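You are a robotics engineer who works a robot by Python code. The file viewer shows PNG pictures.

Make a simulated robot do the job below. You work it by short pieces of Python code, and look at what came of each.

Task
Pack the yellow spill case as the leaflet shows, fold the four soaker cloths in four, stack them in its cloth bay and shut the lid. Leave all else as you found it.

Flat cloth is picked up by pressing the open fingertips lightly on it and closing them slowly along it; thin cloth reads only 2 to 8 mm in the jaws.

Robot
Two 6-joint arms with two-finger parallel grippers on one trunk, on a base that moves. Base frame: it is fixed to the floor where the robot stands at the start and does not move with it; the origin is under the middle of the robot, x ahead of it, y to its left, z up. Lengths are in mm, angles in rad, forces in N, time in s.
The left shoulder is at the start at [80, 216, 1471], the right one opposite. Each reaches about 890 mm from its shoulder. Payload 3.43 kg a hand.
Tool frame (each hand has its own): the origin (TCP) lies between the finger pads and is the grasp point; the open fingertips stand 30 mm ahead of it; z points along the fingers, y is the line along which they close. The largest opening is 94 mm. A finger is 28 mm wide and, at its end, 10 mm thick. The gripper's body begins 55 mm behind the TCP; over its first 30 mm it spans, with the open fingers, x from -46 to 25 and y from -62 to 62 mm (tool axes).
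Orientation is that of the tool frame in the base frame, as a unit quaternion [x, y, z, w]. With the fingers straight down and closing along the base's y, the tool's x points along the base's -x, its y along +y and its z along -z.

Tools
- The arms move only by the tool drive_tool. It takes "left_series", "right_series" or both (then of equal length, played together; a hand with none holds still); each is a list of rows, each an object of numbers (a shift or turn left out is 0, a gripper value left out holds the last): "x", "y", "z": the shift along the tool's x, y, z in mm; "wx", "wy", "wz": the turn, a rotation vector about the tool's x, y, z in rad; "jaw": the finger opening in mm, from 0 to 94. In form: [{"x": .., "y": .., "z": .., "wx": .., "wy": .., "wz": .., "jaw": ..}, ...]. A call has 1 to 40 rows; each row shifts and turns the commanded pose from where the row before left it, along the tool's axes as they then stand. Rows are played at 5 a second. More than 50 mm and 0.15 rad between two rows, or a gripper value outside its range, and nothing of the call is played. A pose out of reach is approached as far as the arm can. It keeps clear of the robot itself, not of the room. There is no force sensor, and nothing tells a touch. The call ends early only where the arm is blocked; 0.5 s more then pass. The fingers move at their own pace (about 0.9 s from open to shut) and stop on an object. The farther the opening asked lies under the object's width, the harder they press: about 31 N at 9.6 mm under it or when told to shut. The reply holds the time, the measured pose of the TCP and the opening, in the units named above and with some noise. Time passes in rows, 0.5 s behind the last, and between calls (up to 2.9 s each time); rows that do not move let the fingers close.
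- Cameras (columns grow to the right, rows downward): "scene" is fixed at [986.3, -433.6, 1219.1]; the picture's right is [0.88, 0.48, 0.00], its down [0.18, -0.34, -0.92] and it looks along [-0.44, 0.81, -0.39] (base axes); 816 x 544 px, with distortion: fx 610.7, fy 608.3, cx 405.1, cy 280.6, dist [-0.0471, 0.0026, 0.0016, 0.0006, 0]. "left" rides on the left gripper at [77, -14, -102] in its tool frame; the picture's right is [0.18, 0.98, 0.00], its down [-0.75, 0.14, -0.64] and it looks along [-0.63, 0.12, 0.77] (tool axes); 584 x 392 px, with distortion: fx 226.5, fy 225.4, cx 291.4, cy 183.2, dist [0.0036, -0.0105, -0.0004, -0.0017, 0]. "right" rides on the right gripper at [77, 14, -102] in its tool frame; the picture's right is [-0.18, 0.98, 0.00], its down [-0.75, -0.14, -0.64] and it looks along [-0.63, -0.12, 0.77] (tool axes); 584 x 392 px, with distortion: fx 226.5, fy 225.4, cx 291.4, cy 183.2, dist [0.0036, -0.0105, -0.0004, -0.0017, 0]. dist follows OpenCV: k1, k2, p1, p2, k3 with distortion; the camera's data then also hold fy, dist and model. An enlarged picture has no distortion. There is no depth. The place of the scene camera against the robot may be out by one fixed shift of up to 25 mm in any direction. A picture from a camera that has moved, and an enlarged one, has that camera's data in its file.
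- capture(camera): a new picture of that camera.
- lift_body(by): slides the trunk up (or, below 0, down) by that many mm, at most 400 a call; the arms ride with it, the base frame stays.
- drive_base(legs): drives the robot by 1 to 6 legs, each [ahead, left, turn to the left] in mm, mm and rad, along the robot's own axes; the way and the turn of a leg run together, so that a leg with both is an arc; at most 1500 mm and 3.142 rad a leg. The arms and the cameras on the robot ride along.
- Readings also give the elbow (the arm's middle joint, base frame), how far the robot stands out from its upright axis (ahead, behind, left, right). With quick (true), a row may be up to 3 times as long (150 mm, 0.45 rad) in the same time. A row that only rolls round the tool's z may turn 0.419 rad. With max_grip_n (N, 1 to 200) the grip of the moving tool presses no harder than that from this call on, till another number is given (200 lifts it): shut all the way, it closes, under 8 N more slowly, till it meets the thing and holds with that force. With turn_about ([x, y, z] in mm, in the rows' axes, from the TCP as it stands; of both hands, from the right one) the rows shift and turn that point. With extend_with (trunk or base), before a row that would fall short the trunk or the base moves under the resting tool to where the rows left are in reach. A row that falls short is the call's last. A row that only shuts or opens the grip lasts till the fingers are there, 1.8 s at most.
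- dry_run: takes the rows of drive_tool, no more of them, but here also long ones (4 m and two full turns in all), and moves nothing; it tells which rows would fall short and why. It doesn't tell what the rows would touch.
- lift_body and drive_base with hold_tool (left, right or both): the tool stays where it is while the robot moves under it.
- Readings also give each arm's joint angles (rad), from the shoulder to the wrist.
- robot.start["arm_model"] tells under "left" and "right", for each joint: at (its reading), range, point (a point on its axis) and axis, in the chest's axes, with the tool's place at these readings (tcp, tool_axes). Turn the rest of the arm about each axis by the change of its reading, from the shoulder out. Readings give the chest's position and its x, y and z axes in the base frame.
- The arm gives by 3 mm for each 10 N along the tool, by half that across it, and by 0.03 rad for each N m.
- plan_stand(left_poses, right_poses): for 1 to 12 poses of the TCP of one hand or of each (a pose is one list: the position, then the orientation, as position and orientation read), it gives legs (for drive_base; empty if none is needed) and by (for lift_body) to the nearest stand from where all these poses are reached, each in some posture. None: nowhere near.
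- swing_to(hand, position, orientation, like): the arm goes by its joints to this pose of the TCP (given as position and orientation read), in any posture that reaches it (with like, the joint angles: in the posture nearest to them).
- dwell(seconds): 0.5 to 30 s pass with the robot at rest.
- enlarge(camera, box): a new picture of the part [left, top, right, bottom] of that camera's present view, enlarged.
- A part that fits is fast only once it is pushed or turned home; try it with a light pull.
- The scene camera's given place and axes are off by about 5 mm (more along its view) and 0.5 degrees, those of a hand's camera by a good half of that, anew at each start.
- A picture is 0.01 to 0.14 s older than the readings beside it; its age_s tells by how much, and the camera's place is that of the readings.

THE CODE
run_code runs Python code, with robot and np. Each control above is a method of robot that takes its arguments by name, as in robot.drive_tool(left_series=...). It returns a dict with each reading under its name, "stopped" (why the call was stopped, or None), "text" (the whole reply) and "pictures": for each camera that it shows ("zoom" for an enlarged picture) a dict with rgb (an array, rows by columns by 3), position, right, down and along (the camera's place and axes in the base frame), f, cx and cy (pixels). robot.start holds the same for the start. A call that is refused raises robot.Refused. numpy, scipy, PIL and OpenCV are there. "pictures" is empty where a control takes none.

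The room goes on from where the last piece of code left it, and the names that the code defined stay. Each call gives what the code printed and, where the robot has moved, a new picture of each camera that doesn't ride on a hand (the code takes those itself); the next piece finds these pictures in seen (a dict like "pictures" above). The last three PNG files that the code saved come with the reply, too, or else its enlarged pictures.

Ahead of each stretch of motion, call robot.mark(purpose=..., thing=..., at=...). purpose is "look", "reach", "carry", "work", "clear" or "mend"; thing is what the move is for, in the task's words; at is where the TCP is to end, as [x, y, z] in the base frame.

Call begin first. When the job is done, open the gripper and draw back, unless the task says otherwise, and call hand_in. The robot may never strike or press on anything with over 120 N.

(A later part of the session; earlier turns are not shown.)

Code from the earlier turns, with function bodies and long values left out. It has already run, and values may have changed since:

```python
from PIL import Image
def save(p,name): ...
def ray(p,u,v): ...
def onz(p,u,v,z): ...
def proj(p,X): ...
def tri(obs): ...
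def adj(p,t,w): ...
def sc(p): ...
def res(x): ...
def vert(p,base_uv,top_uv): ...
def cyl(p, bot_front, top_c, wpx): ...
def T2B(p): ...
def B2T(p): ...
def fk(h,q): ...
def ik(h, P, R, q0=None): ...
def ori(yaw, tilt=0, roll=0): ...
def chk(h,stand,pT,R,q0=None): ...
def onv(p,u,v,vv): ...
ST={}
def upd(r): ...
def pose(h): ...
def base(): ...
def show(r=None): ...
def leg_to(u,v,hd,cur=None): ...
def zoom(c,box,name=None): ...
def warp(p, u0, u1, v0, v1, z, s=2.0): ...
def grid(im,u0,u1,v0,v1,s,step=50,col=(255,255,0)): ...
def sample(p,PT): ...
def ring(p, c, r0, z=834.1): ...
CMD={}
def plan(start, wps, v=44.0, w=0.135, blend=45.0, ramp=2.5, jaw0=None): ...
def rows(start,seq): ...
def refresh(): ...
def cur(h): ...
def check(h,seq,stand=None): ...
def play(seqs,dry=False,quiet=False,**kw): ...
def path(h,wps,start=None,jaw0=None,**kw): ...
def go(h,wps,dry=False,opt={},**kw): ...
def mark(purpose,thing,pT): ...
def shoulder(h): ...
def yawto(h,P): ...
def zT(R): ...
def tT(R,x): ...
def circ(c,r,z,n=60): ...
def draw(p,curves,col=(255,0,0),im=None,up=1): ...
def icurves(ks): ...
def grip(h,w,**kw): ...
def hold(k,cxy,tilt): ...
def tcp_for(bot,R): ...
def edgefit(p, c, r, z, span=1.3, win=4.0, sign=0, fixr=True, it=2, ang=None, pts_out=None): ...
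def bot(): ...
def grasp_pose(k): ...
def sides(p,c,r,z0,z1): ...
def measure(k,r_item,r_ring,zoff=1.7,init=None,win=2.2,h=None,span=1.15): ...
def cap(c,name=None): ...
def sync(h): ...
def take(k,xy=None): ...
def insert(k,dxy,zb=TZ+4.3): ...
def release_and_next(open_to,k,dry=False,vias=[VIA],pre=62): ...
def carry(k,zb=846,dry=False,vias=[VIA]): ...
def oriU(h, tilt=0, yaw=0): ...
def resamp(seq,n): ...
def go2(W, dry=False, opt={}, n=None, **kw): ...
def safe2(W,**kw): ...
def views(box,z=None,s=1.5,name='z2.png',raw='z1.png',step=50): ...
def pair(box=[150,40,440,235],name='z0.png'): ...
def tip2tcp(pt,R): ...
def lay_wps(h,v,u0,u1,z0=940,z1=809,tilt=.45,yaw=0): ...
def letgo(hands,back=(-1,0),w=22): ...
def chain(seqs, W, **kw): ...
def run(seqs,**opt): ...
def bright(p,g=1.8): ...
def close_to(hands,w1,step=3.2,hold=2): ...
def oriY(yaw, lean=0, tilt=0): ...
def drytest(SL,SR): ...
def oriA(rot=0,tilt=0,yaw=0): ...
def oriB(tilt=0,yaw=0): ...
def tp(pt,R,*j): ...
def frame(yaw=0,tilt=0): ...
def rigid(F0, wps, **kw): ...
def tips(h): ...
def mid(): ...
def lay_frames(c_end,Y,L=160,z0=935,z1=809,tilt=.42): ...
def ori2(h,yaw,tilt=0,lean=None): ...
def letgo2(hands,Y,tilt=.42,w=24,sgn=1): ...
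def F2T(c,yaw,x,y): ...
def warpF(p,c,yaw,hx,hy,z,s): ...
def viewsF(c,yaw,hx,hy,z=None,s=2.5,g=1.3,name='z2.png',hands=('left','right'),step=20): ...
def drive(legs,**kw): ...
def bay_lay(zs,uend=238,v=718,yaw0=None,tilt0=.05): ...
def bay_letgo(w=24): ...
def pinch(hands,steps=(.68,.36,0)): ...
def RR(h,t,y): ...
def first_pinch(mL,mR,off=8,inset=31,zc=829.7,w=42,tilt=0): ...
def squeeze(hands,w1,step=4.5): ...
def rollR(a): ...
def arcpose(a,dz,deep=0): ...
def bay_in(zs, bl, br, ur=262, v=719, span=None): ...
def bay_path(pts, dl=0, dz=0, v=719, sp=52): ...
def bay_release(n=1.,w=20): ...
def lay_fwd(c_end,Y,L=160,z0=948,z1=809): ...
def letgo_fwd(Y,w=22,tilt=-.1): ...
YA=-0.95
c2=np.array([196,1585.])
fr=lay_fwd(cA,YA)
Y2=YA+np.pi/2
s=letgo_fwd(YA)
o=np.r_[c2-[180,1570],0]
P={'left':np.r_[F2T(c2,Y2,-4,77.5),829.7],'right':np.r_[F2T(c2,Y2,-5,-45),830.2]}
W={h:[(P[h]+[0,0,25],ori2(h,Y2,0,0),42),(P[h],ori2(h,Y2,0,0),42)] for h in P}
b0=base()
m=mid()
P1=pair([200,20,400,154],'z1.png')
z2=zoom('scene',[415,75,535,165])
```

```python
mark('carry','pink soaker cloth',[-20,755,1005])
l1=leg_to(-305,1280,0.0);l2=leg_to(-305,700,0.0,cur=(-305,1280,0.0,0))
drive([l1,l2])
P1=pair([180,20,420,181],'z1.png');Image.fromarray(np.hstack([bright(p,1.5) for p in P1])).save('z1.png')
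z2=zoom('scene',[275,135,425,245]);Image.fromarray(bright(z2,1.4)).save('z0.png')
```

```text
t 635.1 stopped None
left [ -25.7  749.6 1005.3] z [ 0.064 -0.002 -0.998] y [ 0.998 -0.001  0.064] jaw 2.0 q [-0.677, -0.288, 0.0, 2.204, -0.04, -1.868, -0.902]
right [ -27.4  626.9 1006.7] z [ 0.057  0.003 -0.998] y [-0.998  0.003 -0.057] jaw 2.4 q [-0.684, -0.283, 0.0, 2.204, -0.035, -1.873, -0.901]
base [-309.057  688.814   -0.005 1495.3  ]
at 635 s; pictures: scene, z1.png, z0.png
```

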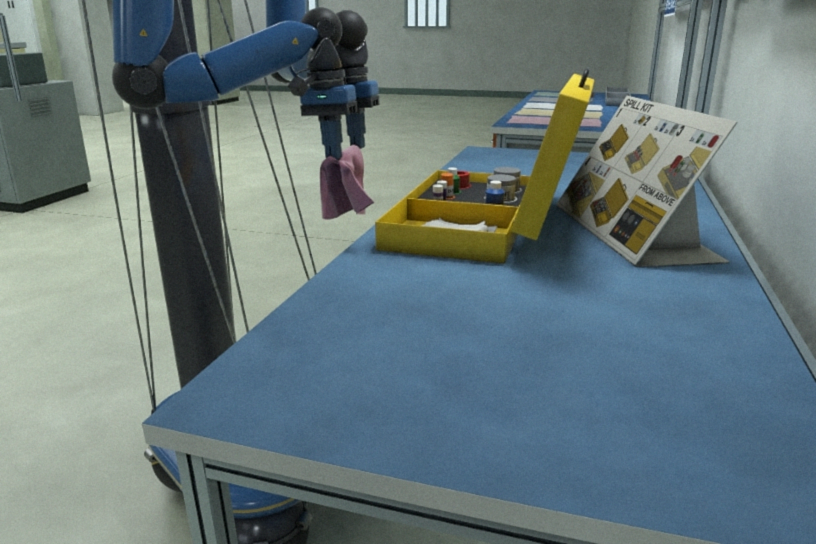

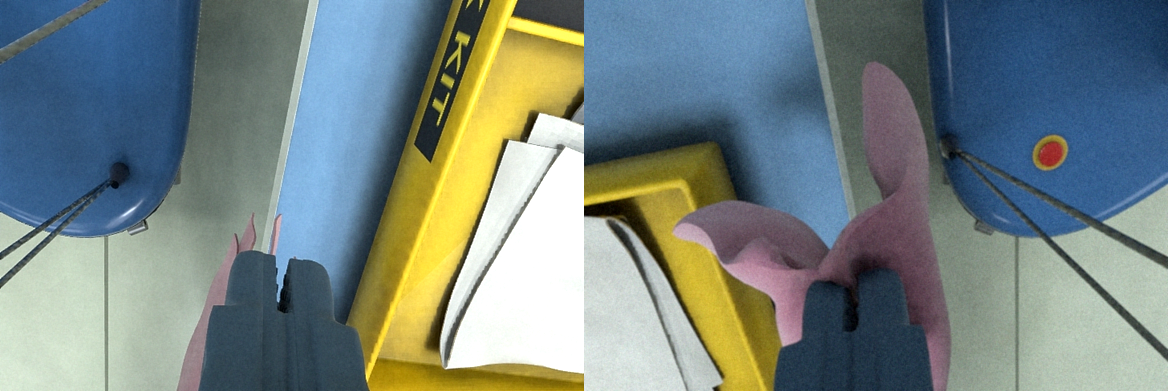

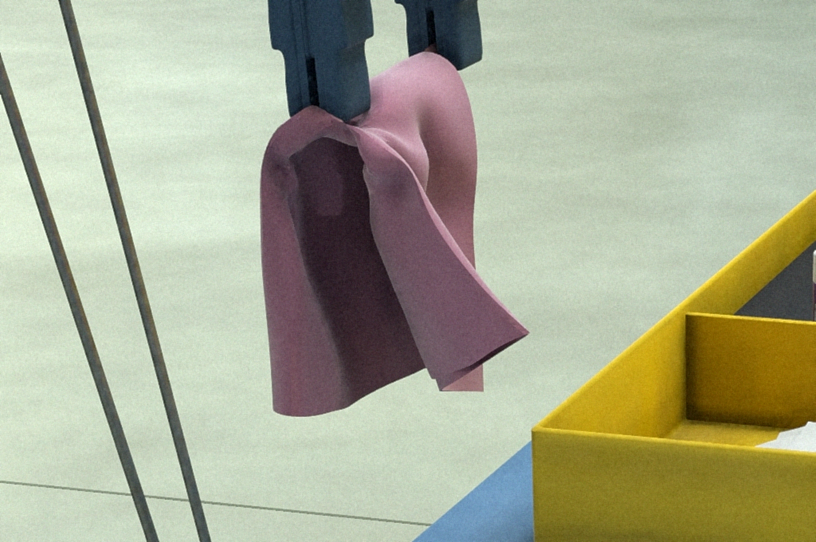

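```python
zs_=sc(z2)
for nm,obs in (('tip',[(P1[1],89,232),(zs_,529,333)]),('bend',[(P1[1],246,250),(zs_,440,392)]),('near fold corner',[(P1[1],287,62),(zs_,285,415)])):
    X,e=tri(obs);print(nm,B2T(X).round(1),e)
```

```text
tip [ 55.7 627.5 895.5] [0.0, 0.0]
bend [  1.2 664.4 855.7] [0.8, 0.8]
near fold corner [-33.5 586.6 865.5] [0.1, 0.1]
at 635 s; pictures: none, as the robot has not moved
```

```python
mark('carry','pink soaker cloth',[245,795,875])
def bay_path2(pts,sp=62):
    return {h:[tp(np.array([u,v+sg*sp,z]),ori2(h,0,t,0),0) for u,v,z,t in pts] for h,sg in(('left',1),('right',-1))}
W=bay_path2([(-26,692,925,.06),(15,715,908,.04),(55,732,888,.02),(95,733,881,0)],sp=62.5)
safe2(W,v=17,blend=20)
P1=pair([130,20,470,248],'z1.png');Image.fromarray(np.hstack([bright(p,1.5) for p in P1])).save('z1.png')
z2=zoom('scene',[330,165,480,275]);Image.fromarray(bright(z2,1.4)).save('z0.png')
```

```text
left 14 ([0.0, 0.15, 229.97, 1131.33], [-0.32, -0.04, 0.0, 1.68, 0.0, -1.64, -1.25])
right 14 ([0.0, 0.14, 224.27, 1131.18], [-0.55, 0.07, 0.0, 1.55, 0.0, -1.62, -1.02])
left t 638.3 at [ 94.2 794.  911.1] err [-0.8 -1.5  0.1] rot [-0.002 -0.001  0.003] jaw 2.0 zs 1495.3
right t 638.3 at [ 94.9 669.9 911.6] err [-0.1 -0.6  0.6] rot [-0.    -0.003 -0.002] jaw 2.4 zs 1495.3
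at 638 s; pictures: scene, z1.png, z0.png
```

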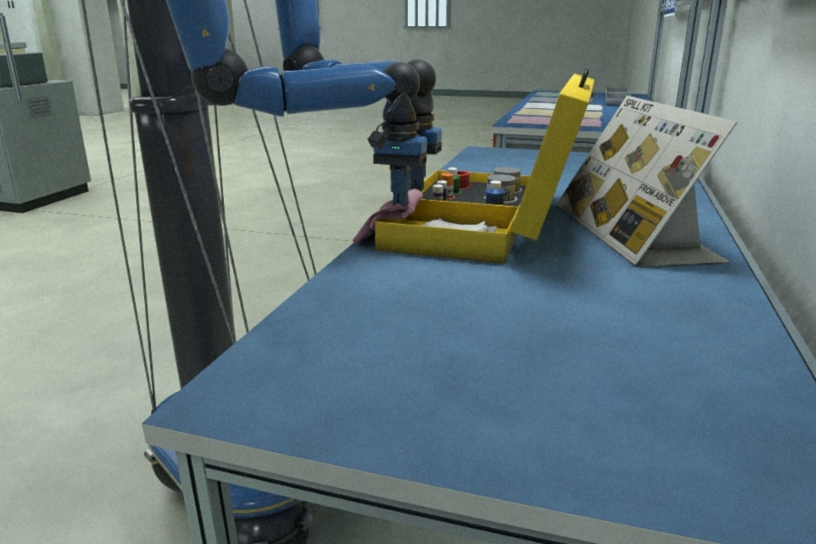

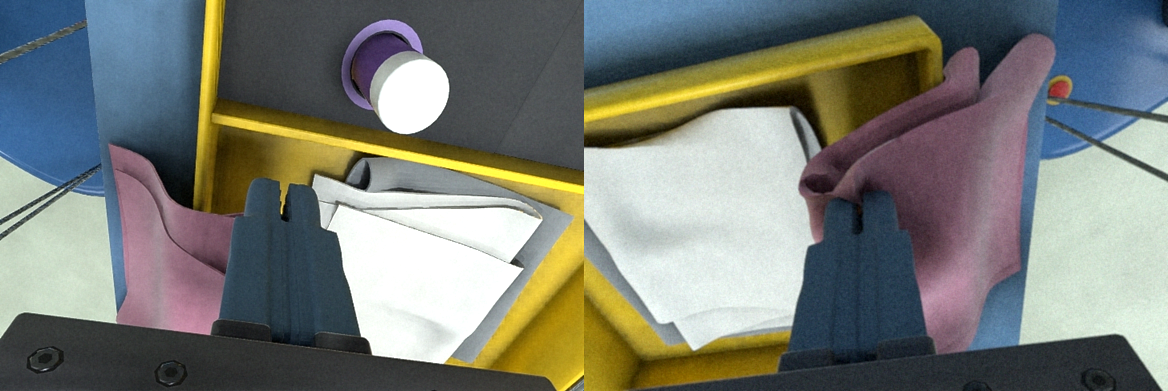

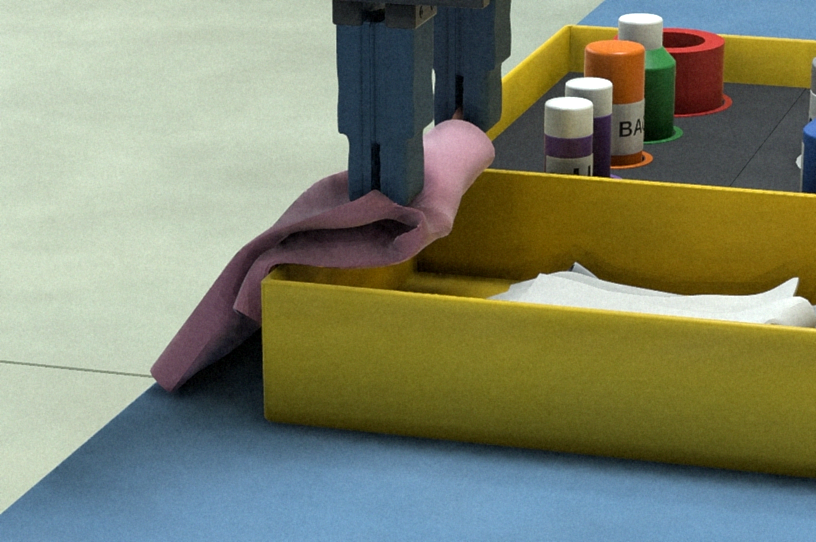

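```python
mark('mend','pink soaker cloth',[100,795,897])
W=bay_path2([(60,733,915,.02),(18,733,925,.03),(14,733,885,.02),(32,733,868,0),(75,733,866.5,0),(100,733,867,0)],sp=62.5)
safe2(W,v=15,blend=16)
P1=pair([130,20,470,248],'z1.png');Image.fromarray(np.hstack([bright(p,1.5) for p in P1])).save('z1.png')
z2=zoom('scene',[330,165,480,275]);Image.fromarray(bright(z2,1.4)).save('z0.png')
```

```text
left 17 ([0.0, 0.27, 229.86, 1131.25], [-0.31, -0.03, 0.0, 1.62, 0.0, -1.59, -1.26])
right 17 ([0.0, 0.26, 223.92, 1131.16], [-0.55, 0.09, 0.0, 1.49, 0.0, -1.57, -1.03])
left t 642.1 at [100.1 794.3 896.9] err [ 0.1 -1.2 -0.1] rot [ 0.001 -0.002 -0.003] jaw 2.0 zs 1495.3
right t 642.1 at [100.5 670.3 897.1] err [ 0.5 -0.2  0.1] rot [-0.003  0.    -0.002] jaw 2.4 zs 1495.3
at 642 s; pictures: scene, z1.png, z0.png
```

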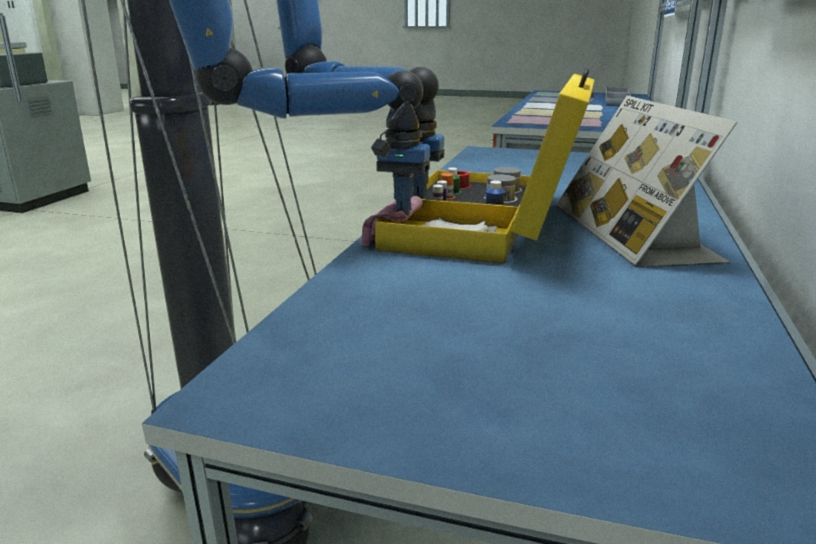

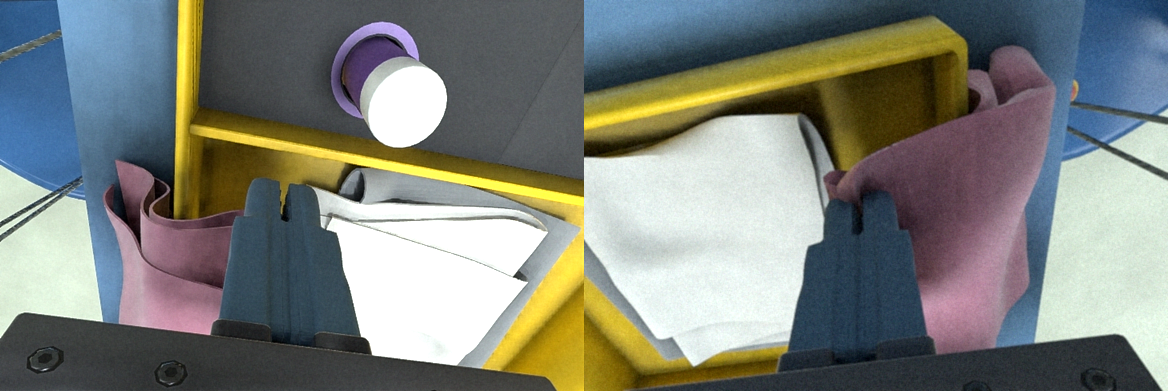

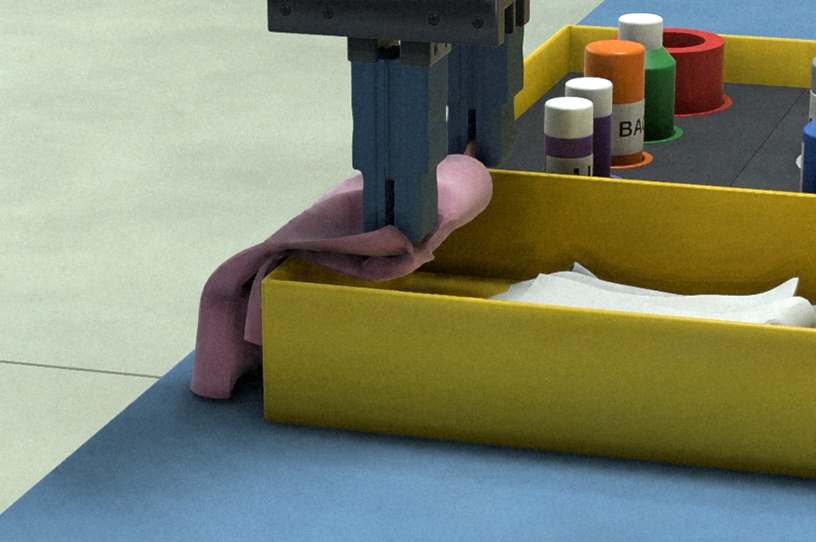

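```python
mark('carry','pink soaker cloth',[243,793,877])
W=bay_path2([(170,732,866,0),(222,731,852,0),(243,731,846,0)],sp=62.5)
safe2(W,v=17,blend=20)
ps=views((40,330,600,840),z=832,s=2)
z2=zoom('scene',[370,150,530,270]);Image.fromarray(bright(z2,1.3)).save('z0.png')
```

```text
left 11 ([0.0, 0.42, 233.28, 1132.52], [-0.22, 0.41, 0.0, 0.96, 0.0, -1.38, -1.34])
right 11 ([0.0, 0.43, 227.62, 1138.24], [-0.4, 0.54, 0.0, 0.75, 0.0, -1.29, -1.18])
left t 645.1 at [243.3 792.3 875.9] err [ 0.3 -1.2 -0.1] rot [ 0.001 -0.002 -0.003] jaw 2.0 zs 1495.3
right t 645.1 at [243.3 667.4 876.6] err [ 0.3 -1.1  0.6] rot [ 0.     0.    -0.002] jaw 2.4 zs 1495.3
at 645 s; pictures: scene, z1.png, z2.png, z0.png
```

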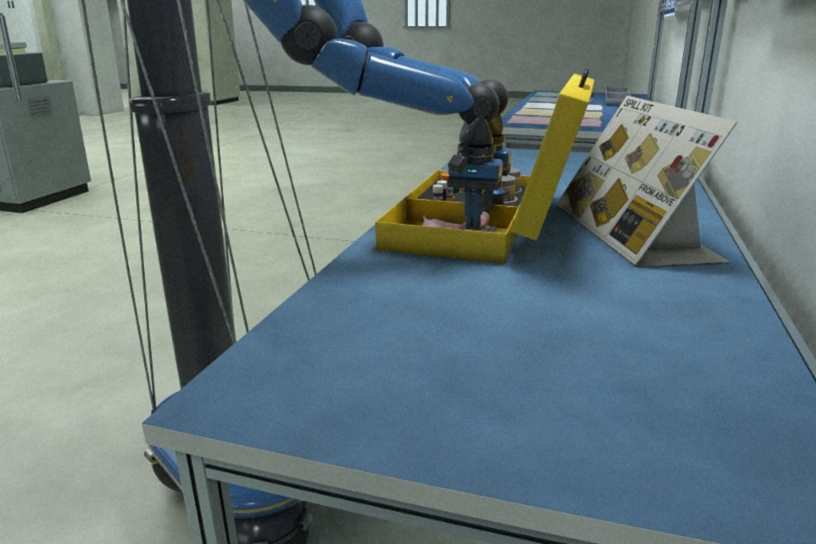

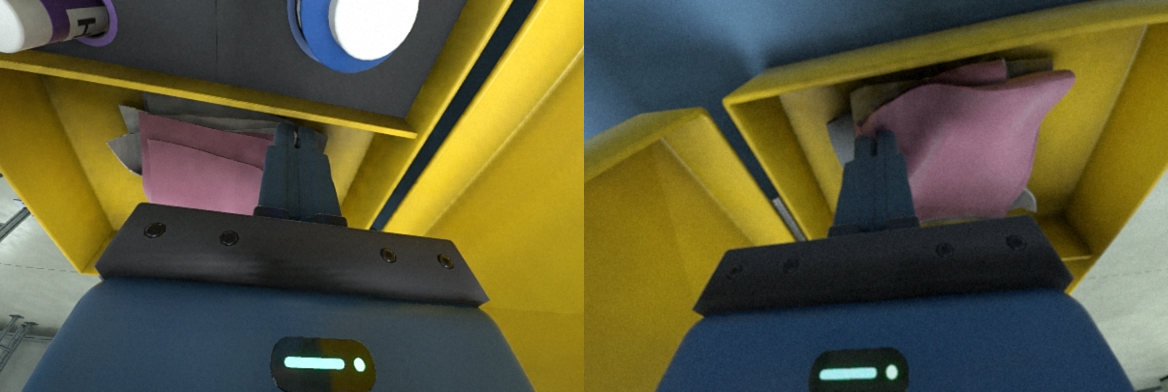

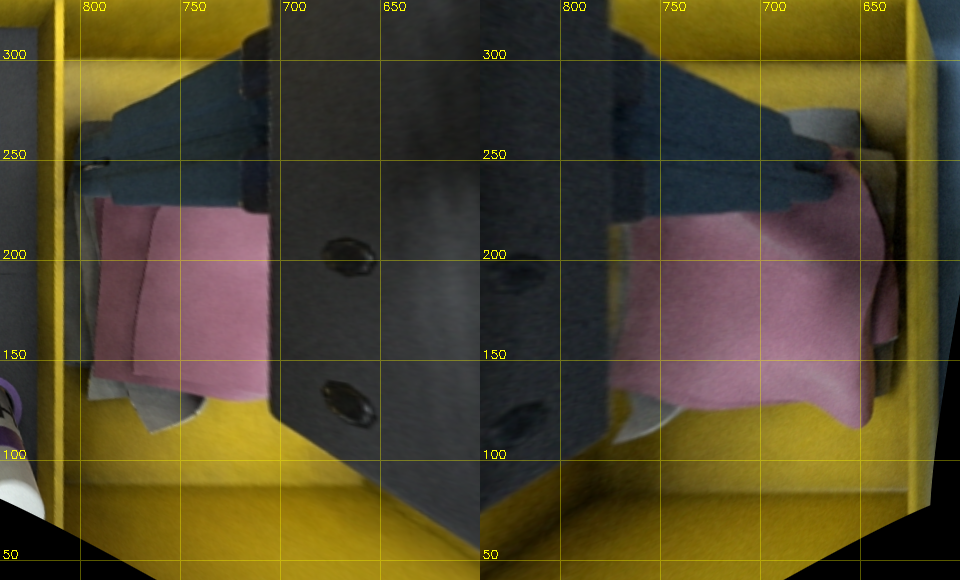

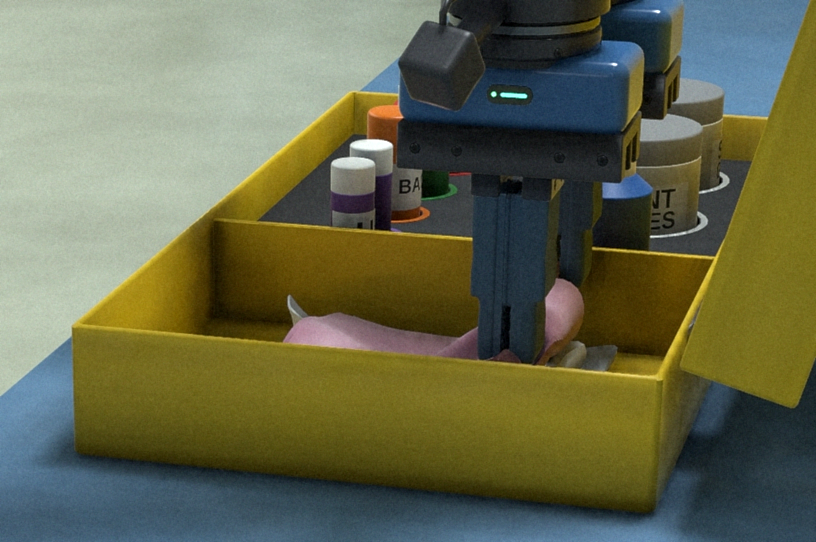

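```python
a=zoom('left',[85,85,235,210]);b=zoom('right',[380,150,480,230])
Image.fromarray(bright(a,1.8)).resize((1000,int(1000*a['rgb'].shape[0]/a['rgb'].shape[1]))).save('z1.png')
Image.fromarray(bright(b,1.9)).save('z2.png')
z2=zoom('scene',[410,200,470,240]);Image.fromarray(bright(z2,1.5)).save('z0.png')
```

```text
at 645 s; pictures: z1.png, z2.png, z0.png
```

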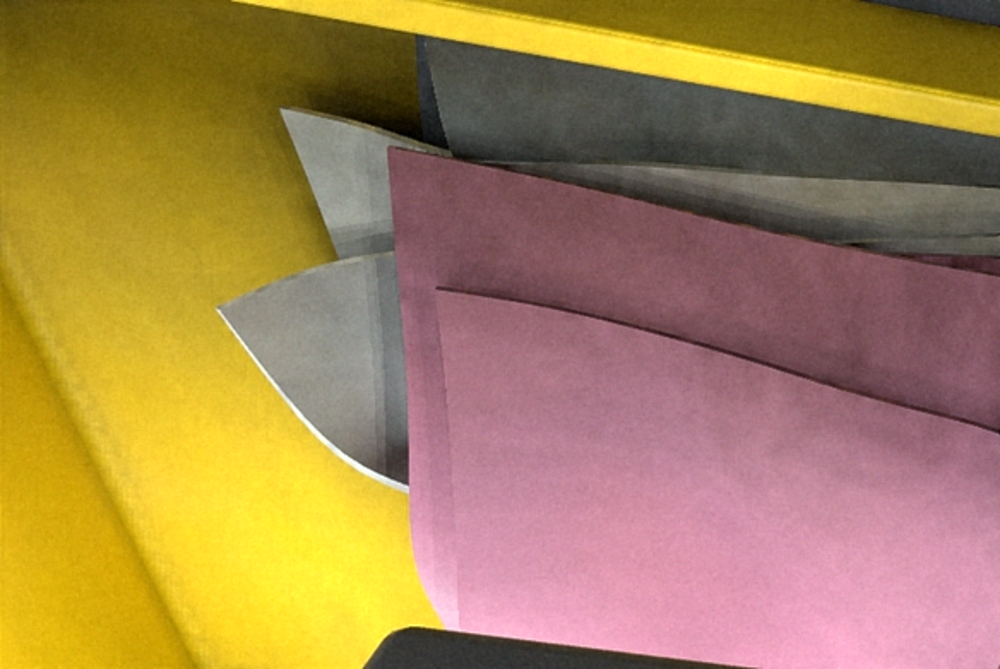

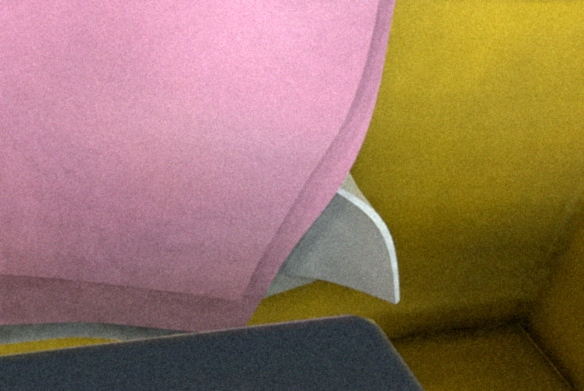

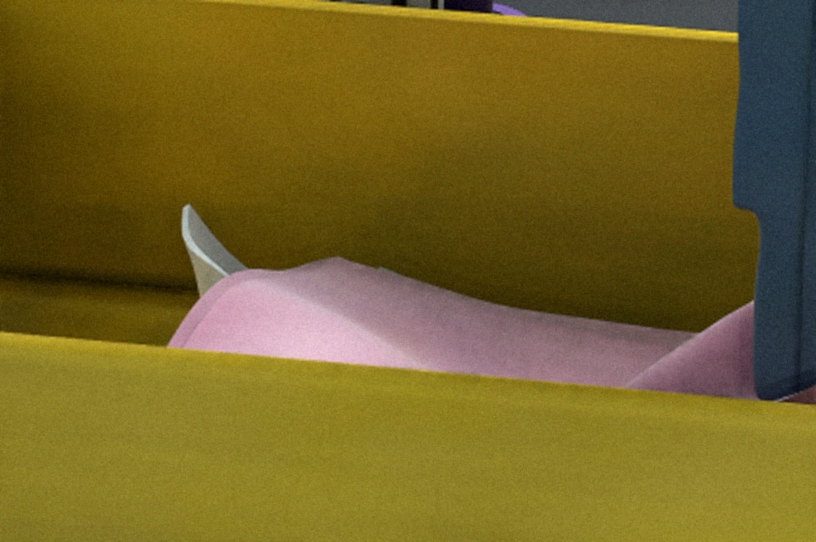

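```python
mark('clear','pink soaker cloth',[180,815,975])
s=bay_release(.55)
W={'left':[([250,797,950],oriU('left'),24),([180,815,975],oriU('left'),36)],'right':[([250,655,950],oriU('right'),24),([180,625,975],oriU('right'),36)]}
run(chain(s,W,v=34))
ps=views((40,330,600,840),z=835,s=2)
z2=zoom('scene',[370,170,530,270]);Image.fromarray(bright(z2,1.3)).save('z0.png')
```

```text
left 14 ([0.0, 0.21, 263.81, 1145.18], [-0.21, 0.18, 0.0, 1.62, 0.0, -1.8, -1.36])
right 15 ([0.0, 0.23, 258.39, 1151.55], [-0.36, 0.23, 0.0, 1.54, 0.0, -1.78, -1.21])
left t 649.6 at [180.4 813.4 974.6] err [ 0.4 -1.6 -0.4] rot [ 0.006 -0.001 -0.003] jaw 35.6 zs 1495.3
right t 649.6 at [180.5 624.8 975.6] err [ 0.5 -0.2  0.6] rot [ 0.001 -0.002 -0.002] jaw 36.4 zs 1495.3
at 650 s; pictures: scene, z1.png, z2.png, z0.png
```

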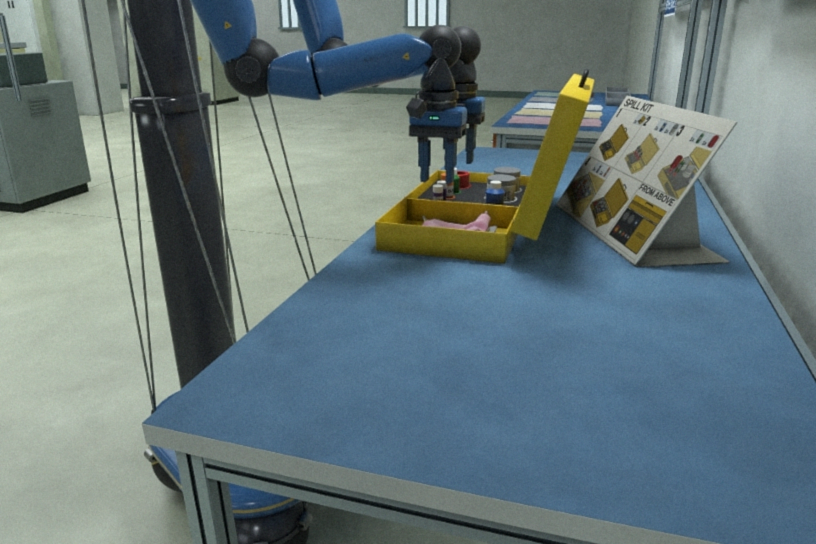

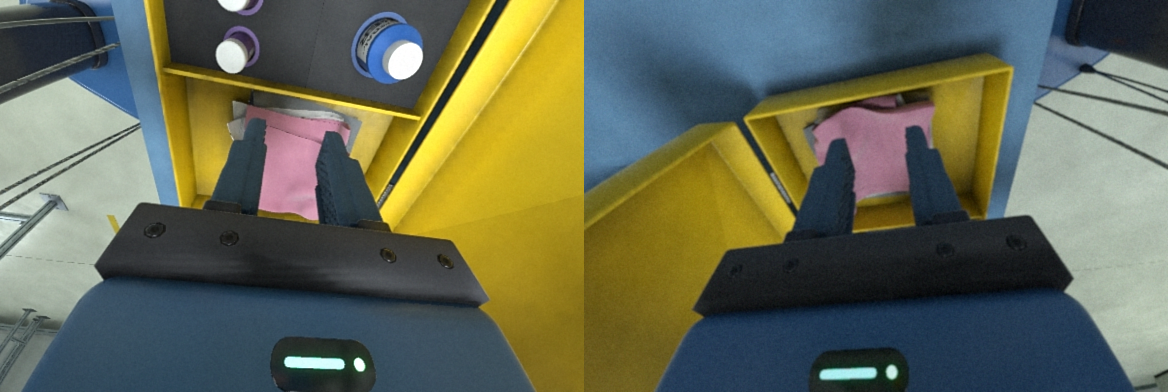

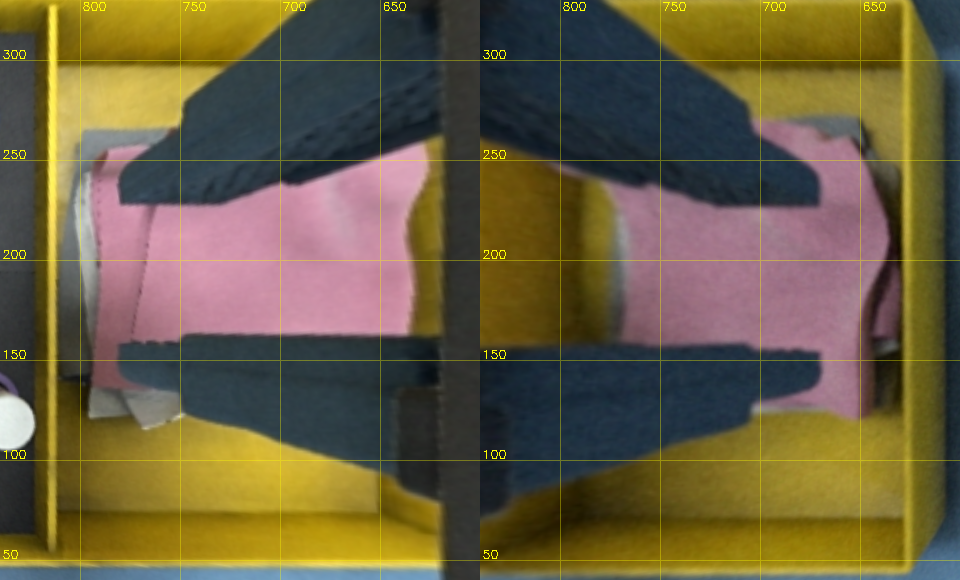

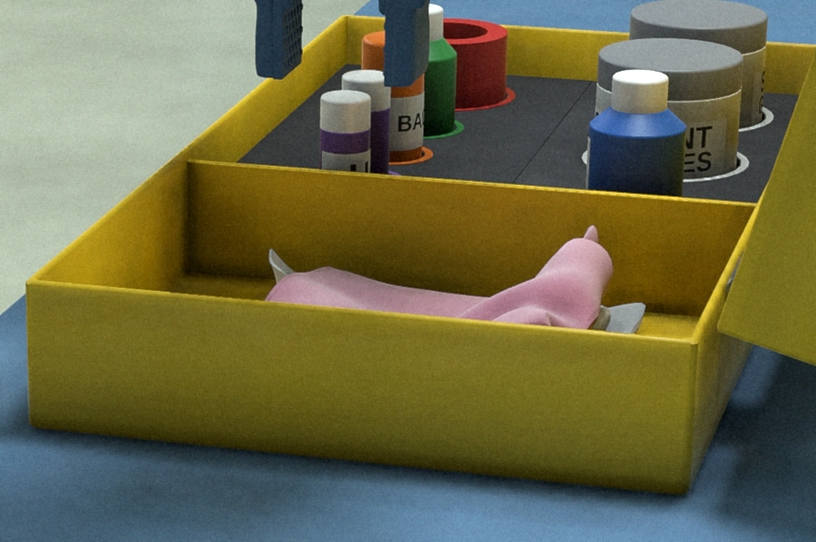

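```python
mark('reach','green soaker cloth',[400,1424,975])
drive([leg_to(-195,1310,0.0)])
W={'left':[([425,1410,975],oriU('left',.12),36)],'right':[([410,1250,975],oriU('right',.12),36)]}
safe2(W,v=34)
ps=views((380,720,1150,1480),z=808,s=1.8)
```

```text
t 653.1 stopped None
left [ 293.5 1443.6  974.5] z [ 0.     0.003 -1.   ] y [ 1.    -0.002  0.   ] jaw 35.6 q [-0.211, 0.176, 0.0, 1.62, -0.005, -1.798, -1.358]
right [ 294.  1254.3  975.4] z [ 0.  0. -1.] y [-1.  0.  0.] jaw 36.4 q [-0.361, 0.232, 0.0, 1.546, 0.002, -1.777, -1.213]
base [-195.225 1317.392   -0.004 1495.3  ]
left 7 ([0.0, 0.22, 265.62, 1146.63], [-0.23, 0.51, 0.0, 1.11, -0.03, -1.51, -1.34])
right 7 ([0.0, 0.24, 260.51, 1152.58], [-0.29, 0.49, 0.0, 1.15, -0.03, -1.52, -1.28])
left t 655.1 at [ 424.5 1407.4  975.6] err [-0.5 -2.6  0.6] rot [-0.     0.001 -0.003] jaw 35.6 zs 1495.3
right t 655.1 at [ 409.2 1248.4  975.6] err [-0.8 -1.6  0.6] rot [0.001 0.002 0.   ] jaw 36.4 zs 1495.3
at 655 s; pictures: scene, z1.png, z2.png
```

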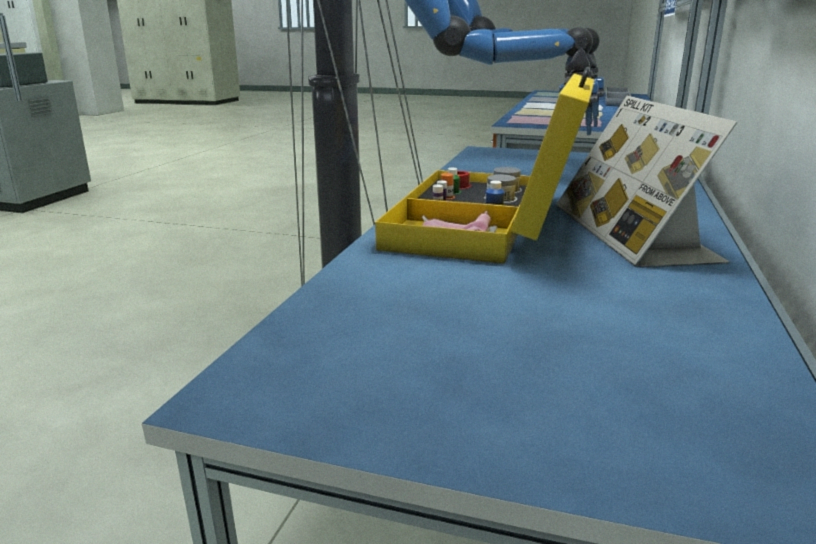

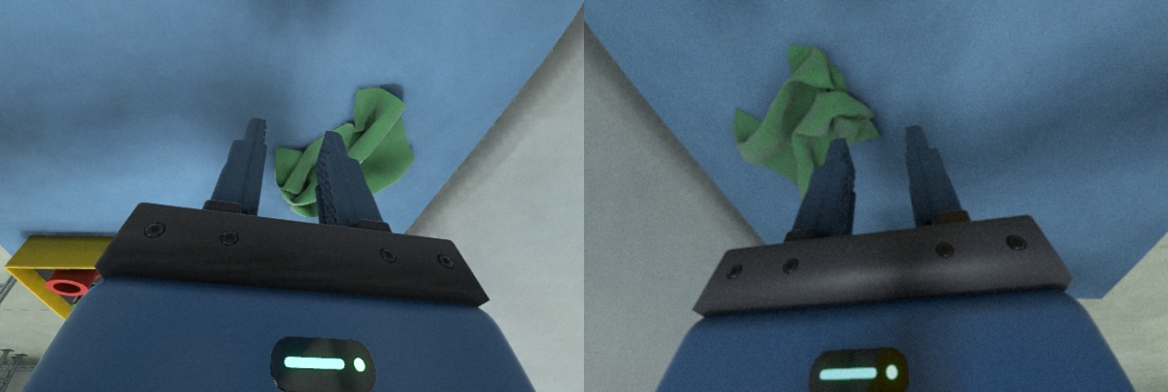

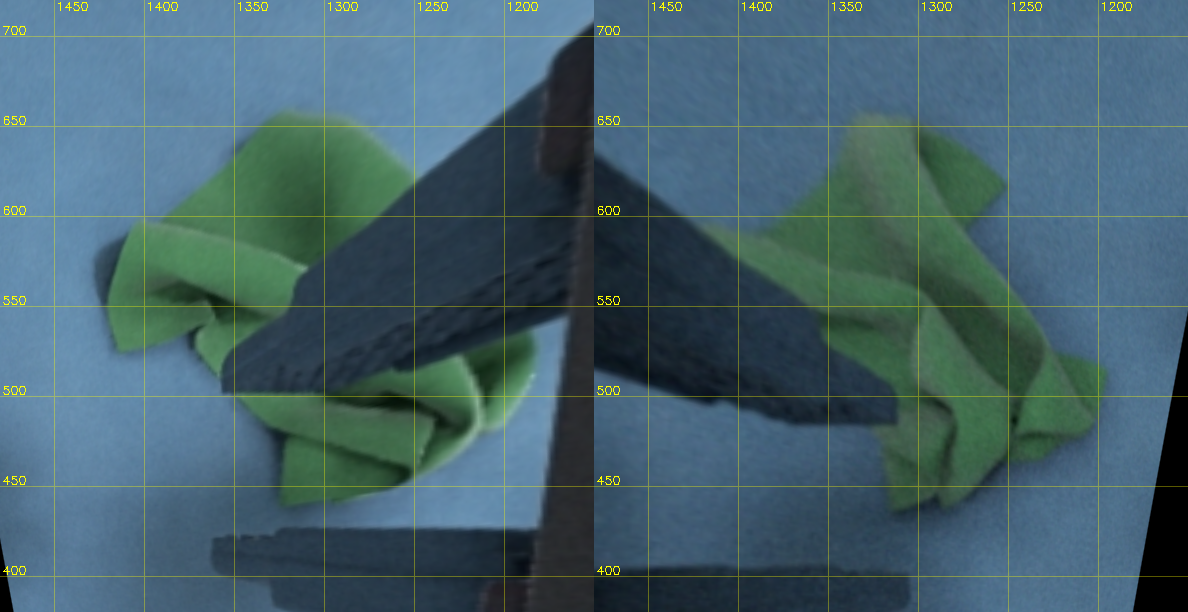

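```python
def zavg(c,box,n=3):
    ps=[zoom(c,box) for _ in range(n)];p=dict(ps[0]);p['rgb']=np.mean([q['rgb'].astype(float) for q in ps],0);return p
def big(p,g,name,k=2): 
    im=bright(p,g);Image.fromarray(im).resize((im.shape[1]*k,im.shape[0]*k),Image.BICUBIC).save(name)
a=zavg('left',[245,78,455,219]);b=zavg('right',[115,35,345,200])
big(a,1.5,'z1.png');big(b,1.9,'z2.png');print(a['rgb'].shape,b['rgb'].shape)
```

```text
(391, 584, 3) (391, 584, 3)
at 655 s; pictures: z1.png, z2.png
```

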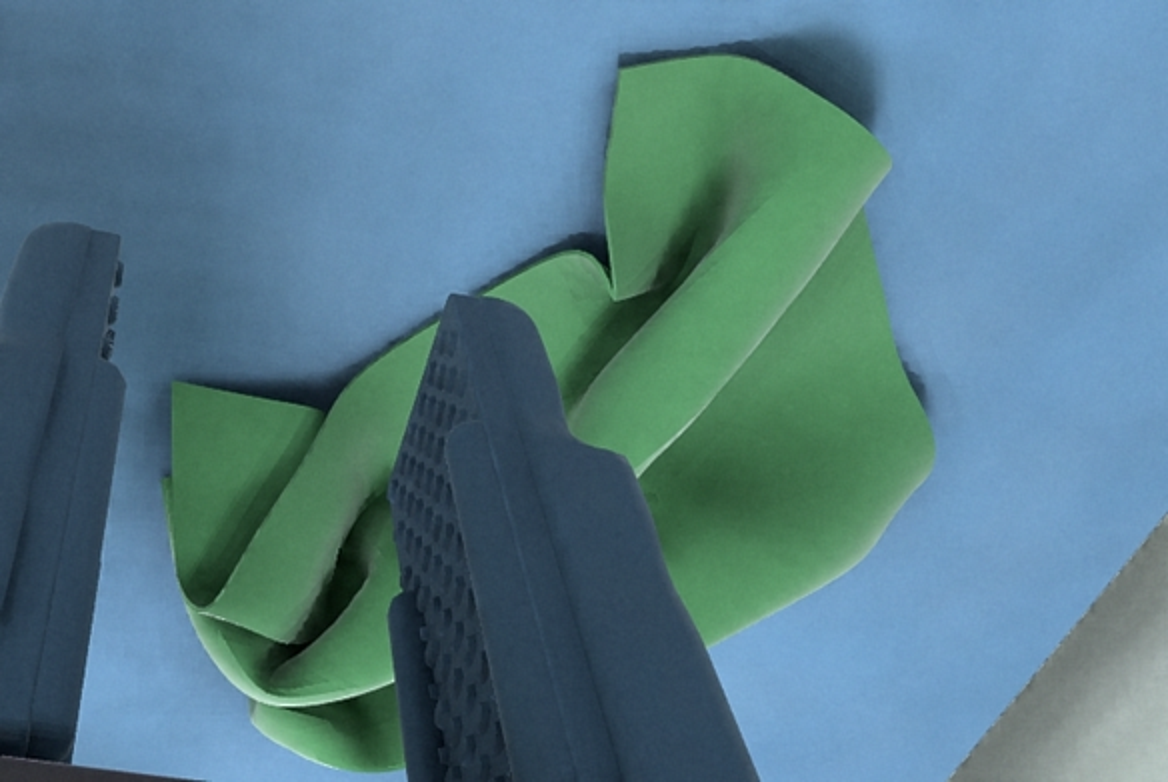

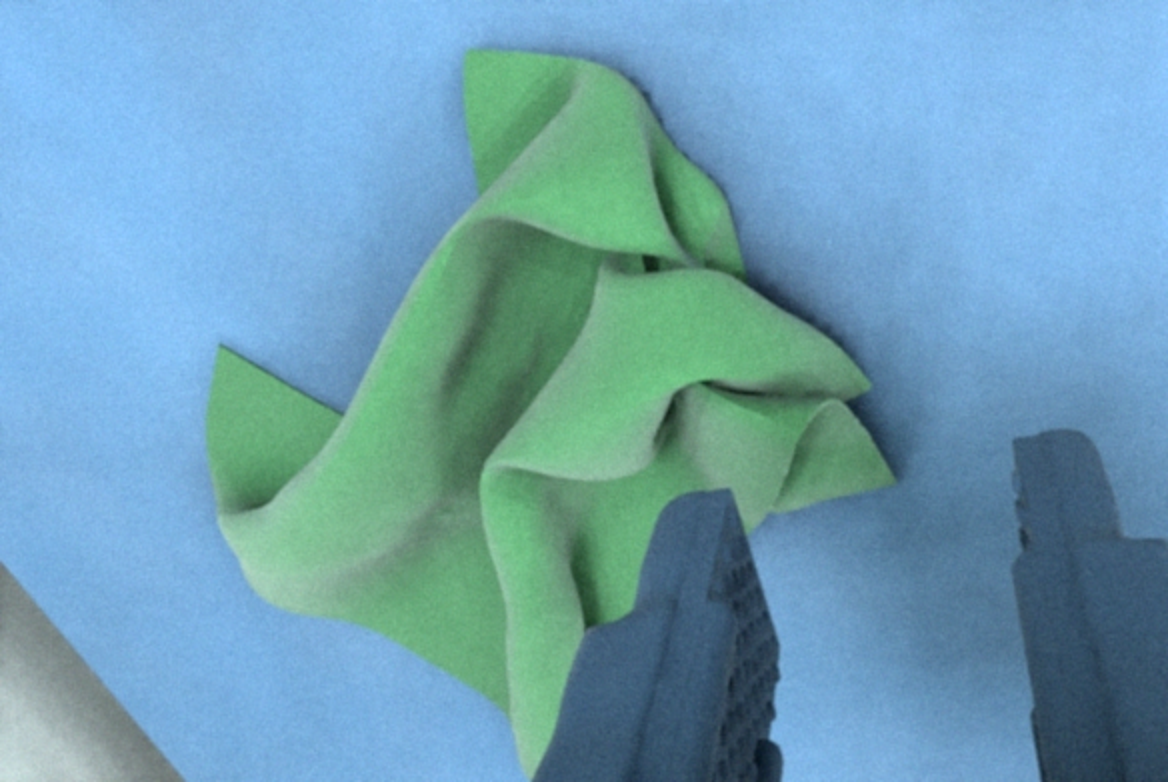

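```python
def T(obs): X,e=tri([(p,x/2,y/2) for p,x,y in obs]);return B2T(X).round(1),e
def Z(p,x,y,z): return B2T(onz(p,x/2,y/2,z)).round(1)
print('A',T([(a,173,381),(b,896,483)]))
print('A edge shared end',T([(a,328,411),(b,775,512)]),Z(a,328,411,803))
print('A other edge',[Z(a,x,y,z) for x,y,z in((174,480,803),(178,575,803),(178,575,812))],T([(a,195,608),(b,835,399)]))
print('ridge foot',[Z(a,x,y,803) for x,y in((290,455),(215,590))])
print('tip2',T([(a,163,478),(b,872,385)]))
print('B',[Z(a,620,68,z) for z in(803,808)],'edge shared',[Z(a,x,y,804) for x,y in((606,170),(612,290))],'other',[Z(a,x,y,z) for x,y,z in((735,55,804),(735,55,812),(890,160,830))])
print('valley',Z(a,720,190,803),Z(a,690,240,803))
for ub in(-150,-165):
  for cz in(1220,1260,1290):
    out=[]
    for h,p,R in(('left',[545,1398],ori(-.55)),('right',[460,1303],ori(-.66))):
      for z_ in(829.7,880):
        q=np.array(ST[h+'_joint angles']);q,e,mg,el,elT=chk(h,(ub,1300,0,cz),np.array(p+[z_]),R,q)
        out.append((round(float(e),1),round(mg,2),int(elT[2]),np.round(q[[3,5]],2).tolist()))
    print(ub,cz,out)
```

```text
A (array([ 438.9, 1320.2,  800.2]), [2.0, 2.0])
A edge shared end (array([ 476.4, 1321.4,  808.5]), [3.9, 3.9]) [ 482.  1317.2  803. ]
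A other edge [array([ 445.1, 1291.1,  803. ]), array([ 451. , 1257.9,  803. ]), array([ 449.3, 1265.4,  812. ])] (array([ 445.6, 1276.6,  836.7]), [4.9, 4.9])
ridge foot [array([ 474.9, 1302.4,  803. ]), array([ 462.6, 1253.1,  803. ])]
tip2 (array([ 440.5, 1289.7,  800.2]), [2.1, 2.1])
B [array([ 527.2, 1412.4,  803. ]), array([ 524.9, 1413.8,  808. ])] edge shared [array([ 532.3, 1390.1,  804. ]), array([ 545.5, 1360.9,  804. ])] other [array([ 551.9, 1419.3,  804. ]), array([ 547.4, 1421.3,  812. ]), array([ 581.8, 1410.2,  830. ])]
valley [ 562.8 1389.   803. ] [ 560.8 1375.9  803. ]
-150 1220 [(0.0, 0.29, 1023, [0.82, -1.72]), (0.0, 0.15, 1031, [0.93, -1.86]), (0.0, 0.11, 966, [1.2, -1.9]), (5.2, 0.0, 979, [1.27, -2.01])]
-150 1260 [(0.0, 0.42, 1066, [0.68, -1.59]), (0.0, 0.26, 1064, [0.85, -1.75]), (0.0, 0.21, 1000, [1.12, -1.79]), (0.0, 0.08, 1008, [1.22, -1.93])]
-150 1290 [(0.0, 0.48, 1107, [0.51, -1.46]), (0.0, 0.35, 1093, [0.76, -1.66]), (0.0, 0.3, 1029, [1.03, -1.7]), (0.0, 0.16, 1033, [1.16, -1.85])]
-165 1220 [(0.0, 0.37, 1049, [0.66, -1.64]), (0.0, 0.22, 1052, [0.8, -1.79]), (0.0, 0.14, 978, [1.12, -1.86]), (0.0, 0.02, 989, [1.2, -1.99])]
-165 1260 [(0.0, 0.41, 1103, [0.44, -1.47]), (0.0, 0.33, 1088, [0.7, -1.67]), (0.0, 0.26, 1013, [1.02, -1.75]), (0.0, 0.12, 1020, [1.14, -1.89])]
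-165 1290 [(5.2, 0.18, 1155, [0.22, -1.3]), (0.0, 0.44, 1123, [0.57, -1.57]), (0.0, 0.35, 1043, [0.93, -1.66]), (0.0, 0.2, 1045, [1.08, -1.81])]
at 655 s; pictures: none, as the robot has not moved
```

```python
mark('reach','green soaker cloth',[546,1397,880])
safe2({'left':[([440,1430,965],ori(-.55,.2),38)],'right':[([375,1280,965],ori(0.1,.25),38)]},v=34)
r=drive([leg_to(-152,1305,0.0)])
b0=base()
for h in('left','right'):
    p,R=cur(h);q,e,mg,el,elT=chk(h,(b0[0],b0[1],b0[2],1280),p,R,np.array(ST[h+'_joint angles']));print(h,e,mg,elT.round(0),q.round(2))
```

```text
left 14 ([0.0, 0.5, 331.69, 1196.94], [-0.15, 0.51, 0.0, 1.08, 0.08, -1.41, -0.41])
right 14 ([0.0, 0.49, 274.09, 1166.31], [-0.38, 0.34, 0.0, 1.34, -0.07, -1.44, 0.28])
left t 658.5 at [ 439.2 1426.8  965.5] err [-0.8 -3.2  0.5] rot [-0.    -0.003  0.002] jaw 37.6 zs 1495.3
right t 658.5 at [ 374.3 1277.6  965.3] err [-0.7 -2.4  0.3] rot [ 0.003 -0.006  0.001] jaw 38.4 zs 1495.3
t 660.2 stopped None
left [ 485.4 1420.7  964.4] z [ 0.17  -0.102 -0.98 ] y [0.518 0.855 0.   ] jaw 37.6 q [-0.15, 0.506, 0.0, 1.089, 0.077, -1.408, -0.4]
right [ 421.  1271.1  964.5] z [ 0.246  0.028 -0.969] y [-0.105  0.995  0.003] jaw 38.4 q [-0.38, 0.335, 0.0, 1.347, -0.066, -1.44, 0.276]
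base [-148.937 1304.584    0.    1495.3  ]
left 1.4027004675923868e-13 0.0032747330587405976 [ 174. 1483. 1011.] [-0.15  0.64  0.    1.55  0.08 -2.   -0.35]
right 9.24115389587659 4.440892098500626e-16 [ 123. 1166.  980.] [-0.38  0.5   0.    1.77 -0.07 -2.01  0.24]
at 660 s; pictures: scene
```

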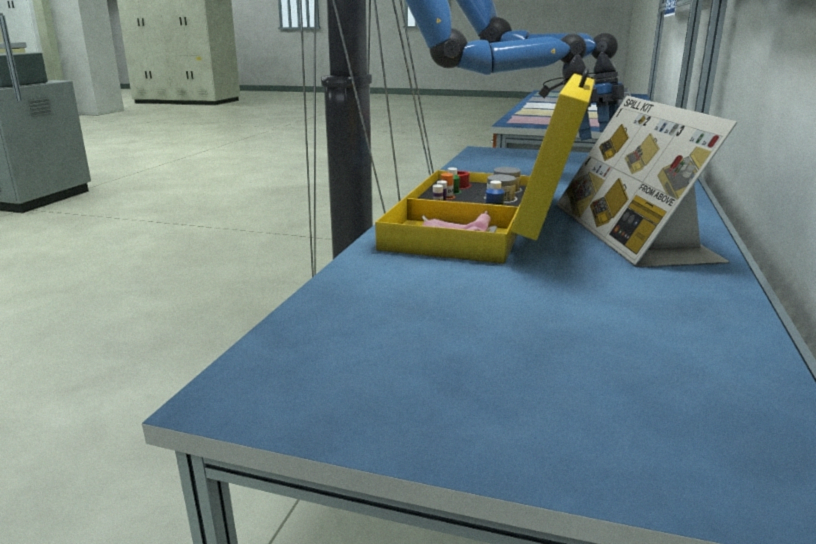

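```python
r=robot.lift_body(by=-55);upd(r);CMD.clear()
r=robot.lift_body(by=-155,hold_tool='both');upd(r);CMD.clear();show(r)
safe2({'left':[([530,1405,895],ori(-.55,.06),38),([545,1398,872],ori(-.55),38)],'right':[([395,1262,905],ori(0.1,.25),38)]},v=26)
a=zavg('left',[195,60,405,201]);b=zavg('right',[170,60,420,228])
big(a,1.6,'z1.png');big(b,1.8,'z2.png')
print(proj(a,T2B([545,1398,803]))*2)
```

```text
t 664.2 stopped None
left [ 483.8 1421.   911.1] z [ 0.172 -0.101 -0.98 ] y [0.518 0.856 0.003] jaw 37.6 q [-0.15, 0.569, 0.0, 1.47, 0.079, -1.85, -0.365]
right [ 419.1 1271.8  911.6] z [ 0.248  0.028 -0.968] y [-0.105  0.995  0.002] jaw 38.4 q [-0.38, 0.431, 0.0, 1.696, -0.07, -1.883, 0.246]
base [-151.859 1305.269    0.001 1287.5  ]
left 6 ([0.0, 0.16, 356.78, 1006.13], [-0.2, 0.92, 0.0, 0.71, 0.0, -1.62, -0.35])
right 6 ([0.0, 0.1, 277.93, 961.62], [-0.38, 0.36, 0.0, 1.79, -0.07, -1.91, 0.25])
left t 665.8 at [ 544.6 1398.   871.4] err [-0.4 -0.  -0.6] rot [ 0.004 -0.001 -0.003] jaw 37.6 zs 1287.6
right t 665.8 at [ 395.  1261.9  904.4] err [ 0.  -0.1 -0.6] rot [ 0.002 -0.002  0.005] jaw 38.4 zs 1287.6
[[526.58653838 346.43235655]]
at 666 s; pictures: scene, z1.png, z2.png
```

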